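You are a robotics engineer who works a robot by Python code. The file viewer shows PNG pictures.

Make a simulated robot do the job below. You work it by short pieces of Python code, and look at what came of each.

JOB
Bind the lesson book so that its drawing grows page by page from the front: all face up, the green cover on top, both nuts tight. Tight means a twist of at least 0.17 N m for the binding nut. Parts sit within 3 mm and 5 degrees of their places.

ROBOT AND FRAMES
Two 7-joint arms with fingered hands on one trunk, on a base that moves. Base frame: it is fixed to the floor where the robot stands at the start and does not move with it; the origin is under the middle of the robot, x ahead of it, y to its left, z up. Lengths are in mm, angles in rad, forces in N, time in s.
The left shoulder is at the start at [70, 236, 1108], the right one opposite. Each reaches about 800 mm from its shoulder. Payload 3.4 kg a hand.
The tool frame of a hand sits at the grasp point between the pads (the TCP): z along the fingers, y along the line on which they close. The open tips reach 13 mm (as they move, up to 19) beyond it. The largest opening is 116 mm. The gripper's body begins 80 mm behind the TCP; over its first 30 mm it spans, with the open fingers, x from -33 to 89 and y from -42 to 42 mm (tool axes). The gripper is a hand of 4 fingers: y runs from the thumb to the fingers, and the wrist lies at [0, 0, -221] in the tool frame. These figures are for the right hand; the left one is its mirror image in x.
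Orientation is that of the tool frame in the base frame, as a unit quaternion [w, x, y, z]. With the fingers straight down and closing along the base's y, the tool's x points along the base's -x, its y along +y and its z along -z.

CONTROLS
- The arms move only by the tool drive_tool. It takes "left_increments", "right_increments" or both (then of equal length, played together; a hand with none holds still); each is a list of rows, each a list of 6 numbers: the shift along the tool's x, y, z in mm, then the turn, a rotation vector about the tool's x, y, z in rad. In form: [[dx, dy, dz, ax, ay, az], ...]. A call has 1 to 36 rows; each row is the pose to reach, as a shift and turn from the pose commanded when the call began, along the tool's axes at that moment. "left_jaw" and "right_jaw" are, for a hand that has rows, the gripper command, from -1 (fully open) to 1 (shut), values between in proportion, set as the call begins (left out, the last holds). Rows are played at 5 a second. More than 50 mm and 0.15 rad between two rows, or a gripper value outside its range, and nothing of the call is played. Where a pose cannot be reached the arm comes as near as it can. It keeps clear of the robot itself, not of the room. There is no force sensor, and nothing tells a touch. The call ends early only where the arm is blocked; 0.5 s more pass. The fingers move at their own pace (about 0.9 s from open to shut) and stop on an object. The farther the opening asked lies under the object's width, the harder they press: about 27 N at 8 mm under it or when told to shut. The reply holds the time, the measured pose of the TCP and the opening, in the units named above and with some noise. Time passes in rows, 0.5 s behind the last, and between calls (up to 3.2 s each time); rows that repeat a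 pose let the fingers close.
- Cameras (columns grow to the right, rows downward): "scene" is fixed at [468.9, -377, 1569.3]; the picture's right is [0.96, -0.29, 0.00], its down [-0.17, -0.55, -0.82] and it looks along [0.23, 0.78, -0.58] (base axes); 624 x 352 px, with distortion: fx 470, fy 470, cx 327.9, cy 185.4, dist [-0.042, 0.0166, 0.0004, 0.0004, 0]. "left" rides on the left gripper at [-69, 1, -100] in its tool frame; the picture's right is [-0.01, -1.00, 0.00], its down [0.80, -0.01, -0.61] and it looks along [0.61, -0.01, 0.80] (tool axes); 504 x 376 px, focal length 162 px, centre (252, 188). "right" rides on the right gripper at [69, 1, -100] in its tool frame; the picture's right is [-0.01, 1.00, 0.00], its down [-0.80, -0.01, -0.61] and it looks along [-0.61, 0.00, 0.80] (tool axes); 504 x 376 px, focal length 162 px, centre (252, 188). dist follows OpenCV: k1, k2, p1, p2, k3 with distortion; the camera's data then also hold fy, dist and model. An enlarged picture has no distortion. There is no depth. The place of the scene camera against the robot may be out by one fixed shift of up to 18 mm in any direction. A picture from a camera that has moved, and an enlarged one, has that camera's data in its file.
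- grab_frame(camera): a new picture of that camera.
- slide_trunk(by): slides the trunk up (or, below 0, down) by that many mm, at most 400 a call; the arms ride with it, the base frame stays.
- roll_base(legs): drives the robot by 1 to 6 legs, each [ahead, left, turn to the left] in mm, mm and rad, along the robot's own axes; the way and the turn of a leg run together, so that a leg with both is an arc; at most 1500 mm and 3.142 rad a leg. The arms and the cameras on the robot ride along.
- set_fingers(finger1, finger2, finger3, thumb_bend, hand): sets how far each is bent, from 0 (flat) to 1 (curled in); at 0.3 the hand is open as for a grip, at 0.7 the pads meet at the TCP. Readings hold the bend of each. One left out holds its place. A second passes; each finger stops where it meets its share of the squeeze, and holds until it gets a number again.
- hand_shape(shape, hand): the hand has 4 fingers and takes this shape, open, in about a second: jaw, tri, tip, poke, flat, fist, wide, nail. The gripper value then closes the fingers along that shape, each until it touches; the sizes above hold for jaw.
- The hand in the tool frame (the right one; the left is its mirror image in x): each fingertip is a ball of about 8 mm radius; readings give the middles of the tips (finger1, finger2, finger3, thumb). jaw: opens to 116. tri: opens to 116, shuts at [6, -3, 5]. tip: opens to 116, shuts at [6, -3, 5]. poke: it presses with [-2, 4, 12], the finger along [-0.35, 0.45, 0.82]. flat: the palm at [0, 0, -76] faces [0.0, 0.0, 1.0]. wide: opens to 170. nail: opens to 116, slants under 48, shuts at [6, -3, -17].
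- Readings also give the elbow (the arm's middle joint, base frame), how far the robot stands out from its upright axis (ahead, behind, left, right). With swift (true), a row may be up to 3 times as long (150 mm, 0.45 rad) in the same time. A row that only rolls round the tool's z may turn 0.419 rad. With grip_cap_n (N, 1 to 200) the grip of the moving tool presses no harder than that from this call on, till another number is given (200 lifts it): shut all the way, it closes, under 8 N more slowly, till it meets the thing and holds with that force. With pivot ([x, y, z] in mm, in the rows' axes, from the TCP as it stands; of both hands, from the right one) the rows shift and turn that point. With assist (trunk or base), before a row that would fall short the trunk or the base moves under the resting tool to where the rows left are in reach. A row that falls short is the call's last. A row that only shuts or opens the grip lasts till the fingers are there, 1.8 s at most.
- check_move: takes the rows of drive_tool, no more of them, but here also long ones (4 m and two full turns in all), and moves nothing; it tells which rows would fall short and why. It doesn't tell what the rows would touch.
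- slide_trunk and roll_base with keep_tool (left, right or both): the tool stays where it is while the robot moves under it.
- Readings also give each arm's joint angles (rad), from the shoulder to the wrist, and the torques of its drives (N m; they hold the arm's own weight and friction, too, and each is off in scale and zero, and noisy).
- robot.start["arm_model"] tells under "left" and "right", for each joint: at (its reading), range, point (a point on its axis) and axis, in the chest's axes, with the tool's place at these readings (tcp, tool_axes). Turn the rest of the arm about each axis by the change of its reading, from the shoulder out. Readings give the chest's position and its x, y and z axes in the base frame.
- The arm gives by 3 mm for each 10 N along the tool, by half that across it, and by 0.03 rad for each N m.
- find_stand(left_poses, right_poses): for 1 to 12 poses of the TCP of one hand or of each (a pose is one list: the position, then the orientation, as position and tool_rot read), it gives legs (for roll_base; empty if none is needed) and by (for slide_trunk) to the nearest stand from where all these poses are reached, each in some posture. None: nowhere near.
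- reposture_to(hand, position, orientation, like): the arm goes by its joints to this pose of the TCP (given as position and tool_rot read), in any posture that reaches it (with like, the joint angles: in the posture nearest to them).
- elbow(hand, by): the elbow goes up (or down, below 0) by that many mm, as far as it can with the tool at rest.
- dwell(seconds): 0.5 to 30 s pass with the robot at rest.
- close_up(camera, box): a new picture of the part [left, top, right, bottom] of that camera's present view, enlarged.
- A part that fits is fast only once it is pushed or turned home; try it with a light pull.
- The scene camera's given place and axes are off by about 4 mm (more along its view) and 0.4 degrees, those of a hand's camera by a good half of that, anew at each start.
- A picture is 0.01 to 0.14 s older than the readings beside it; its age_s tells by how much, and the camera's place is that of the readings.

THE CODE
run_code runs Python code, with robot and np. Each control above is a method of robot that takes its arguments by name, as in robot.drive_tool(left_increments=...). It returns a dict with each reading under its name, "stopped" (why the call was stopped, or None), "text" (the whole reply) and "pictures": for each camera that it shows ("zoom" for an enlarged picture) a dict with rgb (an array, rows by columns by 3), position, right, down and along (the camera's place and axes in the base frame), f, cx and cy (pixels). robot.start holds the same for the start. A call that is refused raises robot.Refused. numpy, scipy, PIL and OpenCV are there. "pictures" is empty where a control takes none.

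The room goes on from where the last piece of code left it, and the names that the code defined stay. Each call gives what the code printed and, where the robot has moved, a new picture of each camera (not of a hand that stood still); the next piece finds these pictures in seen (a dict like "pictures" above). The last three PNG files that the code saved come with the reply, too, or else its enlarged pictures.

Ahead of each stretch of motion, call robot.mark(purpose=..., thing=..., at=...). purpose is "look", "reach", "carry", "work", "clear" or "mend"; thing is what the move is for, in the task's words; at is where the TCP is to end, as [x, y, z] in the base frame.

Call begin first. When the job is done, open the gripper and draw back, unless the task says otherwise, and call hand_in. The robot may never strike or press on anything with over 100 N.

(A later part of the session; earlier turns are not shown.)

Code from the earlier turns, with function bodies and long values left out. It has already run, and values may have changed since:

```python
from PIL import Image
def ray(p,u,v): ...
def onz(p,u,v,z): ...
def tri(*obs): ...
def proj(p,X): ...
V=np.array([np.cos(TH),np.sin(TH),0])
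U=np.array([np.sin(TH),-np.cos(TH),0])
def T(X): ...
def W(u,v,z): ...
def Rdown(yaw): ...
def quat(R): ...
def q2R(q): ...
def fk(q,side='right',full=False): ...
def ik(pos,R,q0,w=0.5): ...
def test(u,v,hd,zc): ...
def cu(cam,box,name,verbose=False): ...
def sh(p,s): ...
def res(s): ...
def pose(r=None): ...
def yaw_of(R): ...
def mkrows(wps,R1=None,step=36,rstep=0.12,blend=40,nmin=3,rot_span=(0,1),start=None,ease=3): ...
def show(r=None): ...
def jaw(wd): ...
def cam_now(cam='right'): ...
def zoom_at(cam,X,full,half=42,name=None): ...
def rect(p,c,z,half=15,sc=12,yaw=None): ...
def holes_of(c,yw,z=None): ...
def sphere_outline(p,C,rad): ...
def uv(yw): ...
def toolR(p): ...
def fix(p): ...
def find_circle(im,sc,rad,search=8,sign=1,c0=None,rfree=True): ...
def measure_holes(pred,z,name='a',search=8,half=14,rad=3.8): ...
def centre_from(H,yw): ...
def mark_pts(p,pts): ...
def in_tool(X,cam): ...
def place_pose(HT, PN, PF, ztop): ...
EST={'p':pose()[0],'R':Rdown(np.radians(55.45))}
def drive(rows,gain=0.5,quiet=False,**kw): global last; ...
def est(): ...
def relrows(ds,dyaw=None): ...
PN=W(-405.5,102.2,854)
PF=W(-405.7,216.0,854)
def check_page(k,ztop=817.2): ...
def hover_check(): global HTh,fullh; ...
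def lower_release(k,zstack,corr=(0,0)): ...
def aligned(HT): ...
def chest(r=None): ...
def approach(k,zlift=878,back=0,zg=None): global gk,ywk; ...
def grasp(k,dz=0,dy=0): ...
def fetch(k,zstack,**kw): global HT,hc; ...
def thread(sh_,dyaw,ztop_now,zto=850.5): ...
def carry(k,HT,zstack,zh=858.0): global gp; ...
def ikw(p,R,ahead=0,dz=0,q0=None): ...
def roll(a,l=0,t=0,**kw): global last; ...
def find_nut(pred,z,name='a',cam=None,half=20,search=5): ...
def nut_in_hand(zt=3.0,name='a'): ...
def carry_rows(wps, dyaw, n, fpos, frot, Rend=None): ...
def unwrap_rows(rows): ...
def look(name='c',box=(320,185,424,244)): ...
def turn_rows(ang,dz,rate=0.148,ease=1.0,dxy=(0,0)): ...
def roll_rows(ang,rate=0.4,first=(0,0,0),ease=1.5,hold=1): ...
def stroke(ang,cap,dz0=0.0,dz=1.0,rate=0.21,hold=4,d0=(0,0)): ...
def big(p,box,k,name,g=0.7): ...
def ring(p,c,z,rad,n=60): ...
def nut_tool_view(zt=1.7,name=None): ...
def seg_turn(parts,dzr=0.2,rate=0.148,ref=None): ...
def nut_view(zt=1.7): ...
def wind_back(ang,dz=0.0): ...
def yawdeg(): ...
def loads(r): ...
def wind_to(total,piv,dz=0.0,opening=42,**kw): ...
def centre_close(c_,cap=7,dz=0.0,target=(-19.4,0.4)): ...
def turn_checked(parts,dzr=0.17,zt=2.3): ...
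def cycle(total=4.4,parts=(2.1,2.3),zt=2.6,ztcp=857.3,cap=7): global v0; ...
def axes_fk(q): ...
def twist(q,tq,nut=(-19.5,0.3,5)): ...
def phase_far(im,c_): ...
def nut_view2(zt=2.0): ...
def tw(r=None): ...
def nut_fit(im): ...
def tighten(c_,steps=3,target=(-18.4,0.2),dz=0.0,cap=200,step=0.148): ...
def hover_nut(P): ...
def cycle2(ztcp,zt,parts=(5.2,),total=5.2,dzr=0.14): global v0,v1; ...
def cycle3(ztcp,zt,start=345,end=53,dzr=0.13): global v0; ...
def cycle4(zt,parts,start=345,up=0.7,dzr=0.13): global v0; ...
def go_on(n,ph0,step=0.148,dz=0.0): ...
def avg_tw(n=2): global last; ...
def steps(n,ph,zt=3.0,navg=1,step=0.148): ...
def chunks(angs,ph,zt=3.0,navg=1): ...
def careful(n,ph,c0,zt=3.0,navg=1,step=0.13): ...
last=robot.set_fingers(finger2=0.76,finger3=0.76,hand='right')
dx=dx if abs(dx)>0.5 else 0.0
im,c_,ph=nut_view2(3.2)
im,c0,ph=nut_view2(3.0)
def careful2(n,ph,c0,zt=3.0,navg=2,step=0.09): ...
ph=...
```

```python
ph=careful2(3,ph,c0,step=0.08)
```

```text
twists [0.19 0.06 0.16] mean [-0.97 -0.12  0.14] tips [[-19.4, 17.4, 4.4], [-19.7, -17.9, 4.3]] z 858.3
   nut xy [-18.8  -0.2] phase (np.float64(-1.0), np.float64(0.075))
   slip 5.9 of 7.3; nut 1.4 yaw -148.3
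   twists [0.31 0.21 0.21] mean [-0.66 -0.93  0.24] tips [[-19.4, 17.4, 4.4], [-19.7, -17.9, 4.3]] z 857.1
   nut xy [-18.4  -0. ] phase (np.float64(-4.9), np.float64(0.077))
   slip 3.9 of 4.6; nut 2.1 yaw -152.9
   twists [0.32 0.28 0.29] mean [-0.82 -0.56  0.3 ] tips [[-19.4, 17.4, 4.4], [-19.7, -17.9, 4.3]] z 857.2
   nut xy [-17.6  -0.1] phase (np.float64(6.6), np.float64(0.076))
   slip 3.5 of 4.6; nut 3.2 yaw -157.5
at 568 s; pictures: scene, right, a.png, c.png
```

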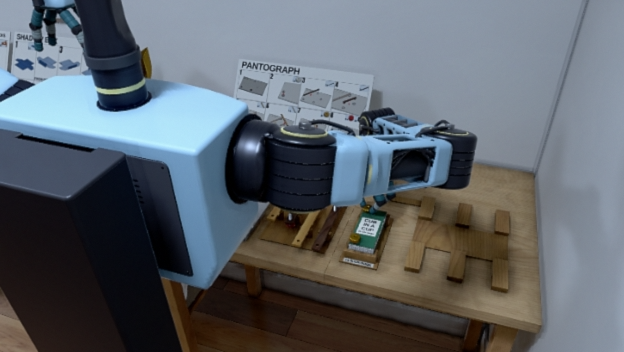

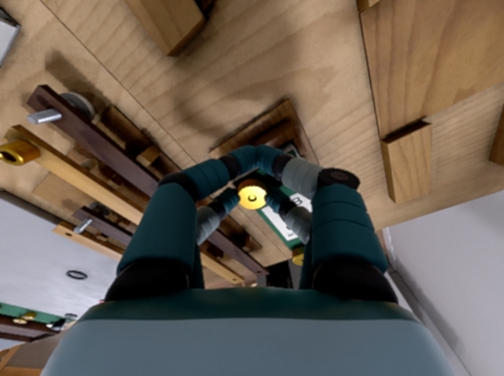

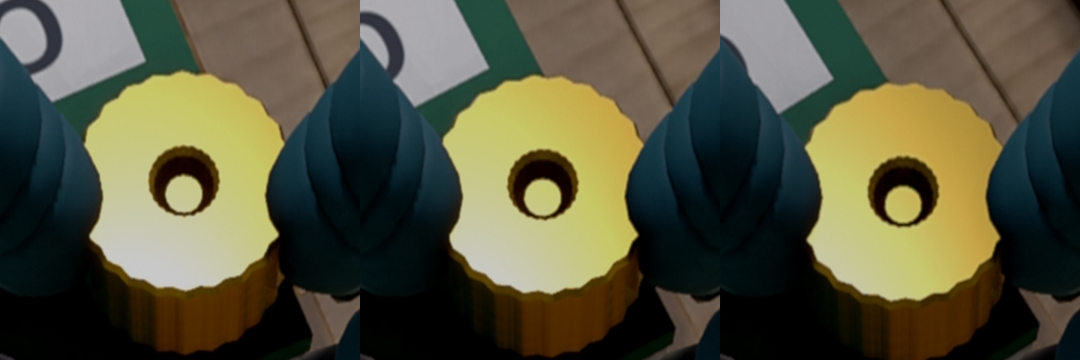

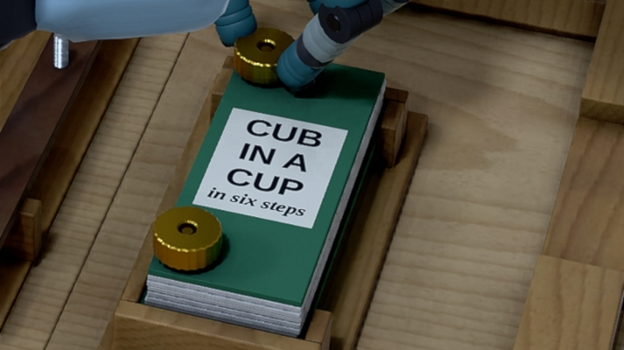

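```python
p0,R0=est()
goal=p0+np.array([0,0,130.])-45*V
robot.mark(purpose='clear',thing='lesson book',at=[float(x) for x in goal])
rows=[[0,0,0,0,0,0]]*2+mkrows([p0+[0,0,60],goal],None,start=est(),step=26,blend=25,ease=2)
print(robot.check_move(right_increments=rows)['text'][:120])
drive(rows,right_jaw=jaw(44),gain=0.3)
s1=look(box=(322,195,420,270))
full=fix(cam_now());ctr=(PN+PF)/2+20*U
im2,back=rect(full,ctr,843,half=100,sc=4);Image.fromarray(np.ascontiguousarray(im2)).save('a.png')
```

```text
every row is in reach
right fingertips at the last pose, as now bent (base frame): [[847.0, 449.0, 985.0], [815.0, 426.0
t 572.0 stop None pos [826.9 448.7 986.8] T [-395.34  189.    986.8 ] yaw -157.51 tilt [4.2 1.5] w 44.1
   q [1.421, 0.972, -1.471, 1.798, -1.665, 1.566, -0.178] tq [10.94, 0.12, 6.23, 0.04, 0.05, 0.05, 0.05] elbowT [-192.  -41. 1215.] tips [[19.3, 30.0, 5.0], [-18.8, 30.4, 4.5], [-18.9, -29.6, 4.8], [17.3, -29.7, 5.2]]
   dev [ 0.4 -0.1 -0.1] [-1.2 -4.  -1.1]
at 572 s; pictures: scene, right, c.png, a.png
```

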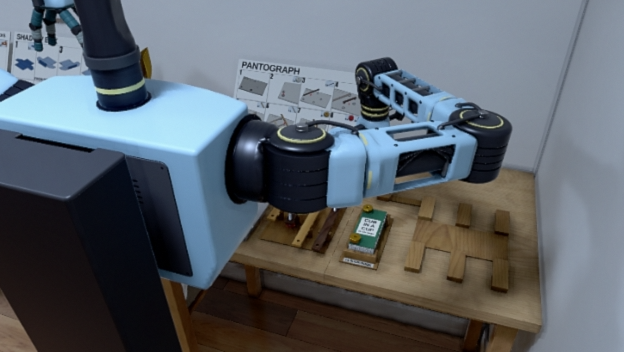

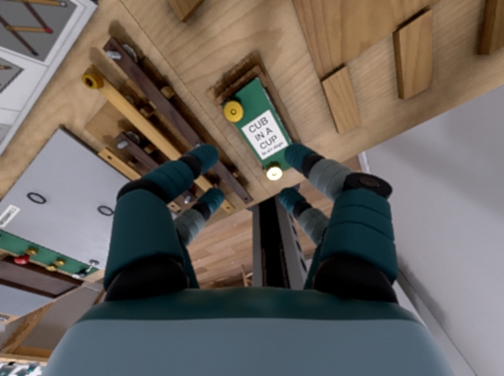

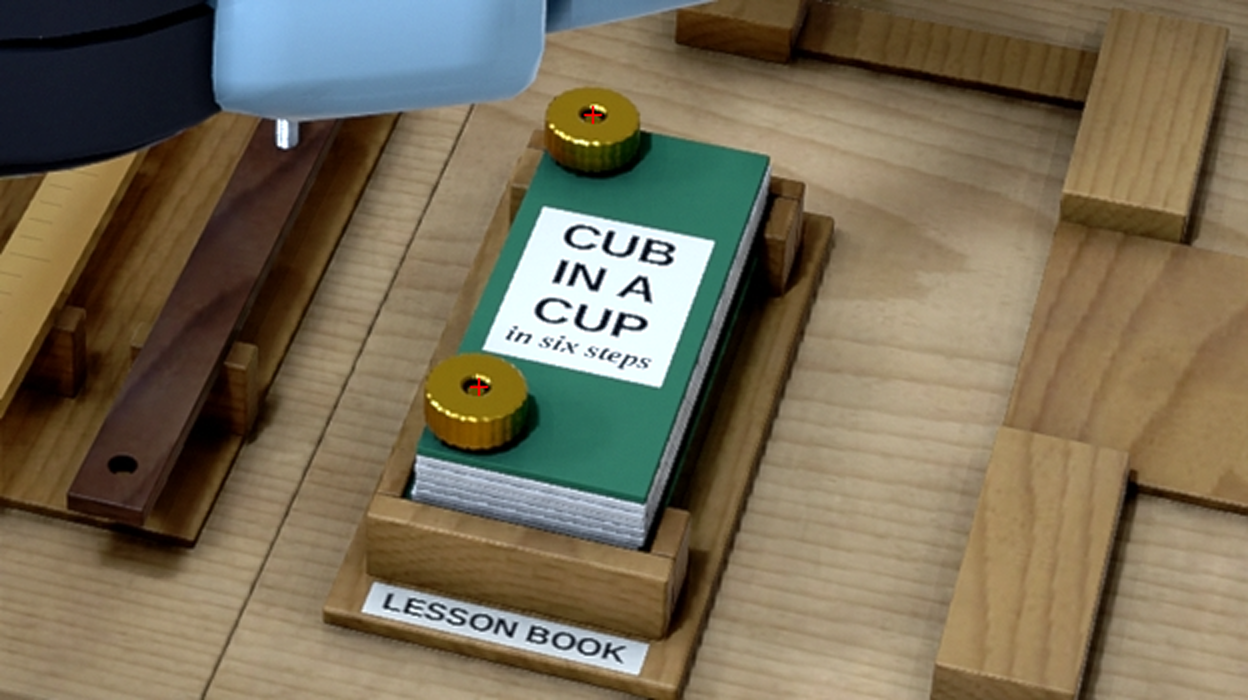

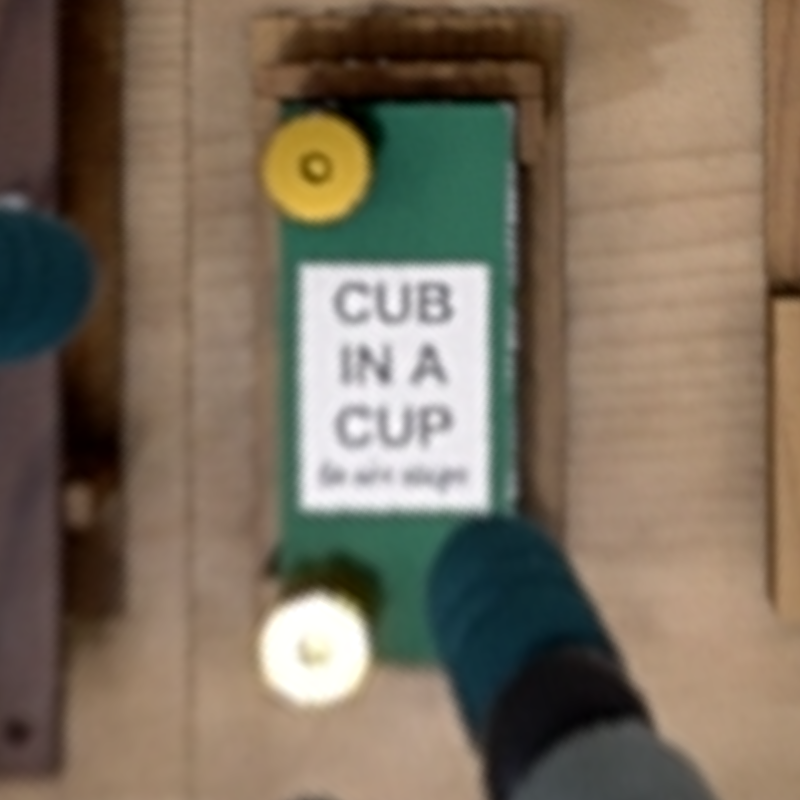

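```python
a=cu('scene',(340,226,392,262),'a')
b=cu('right',(205,65,315,190),'b')
c=cu('scene',(350,200,402,232),'c')
```

```text
at 572 s; pictures: a.png, b.png, c.png
```

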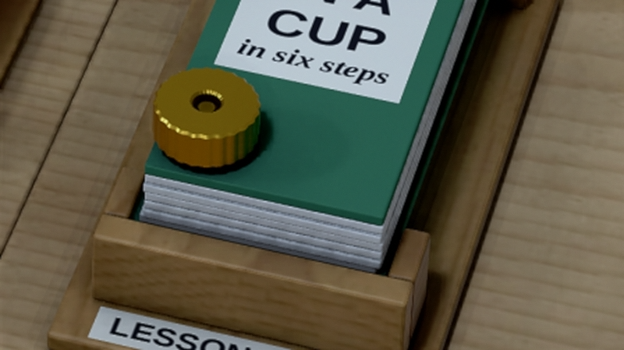

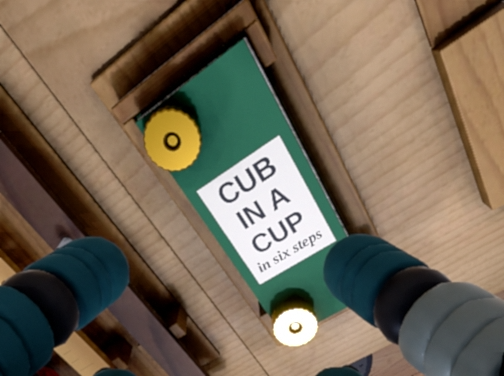

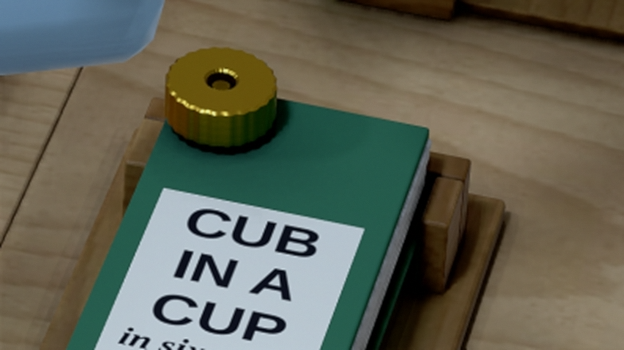

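Request:
hand_in()

```text
Handed in.
```

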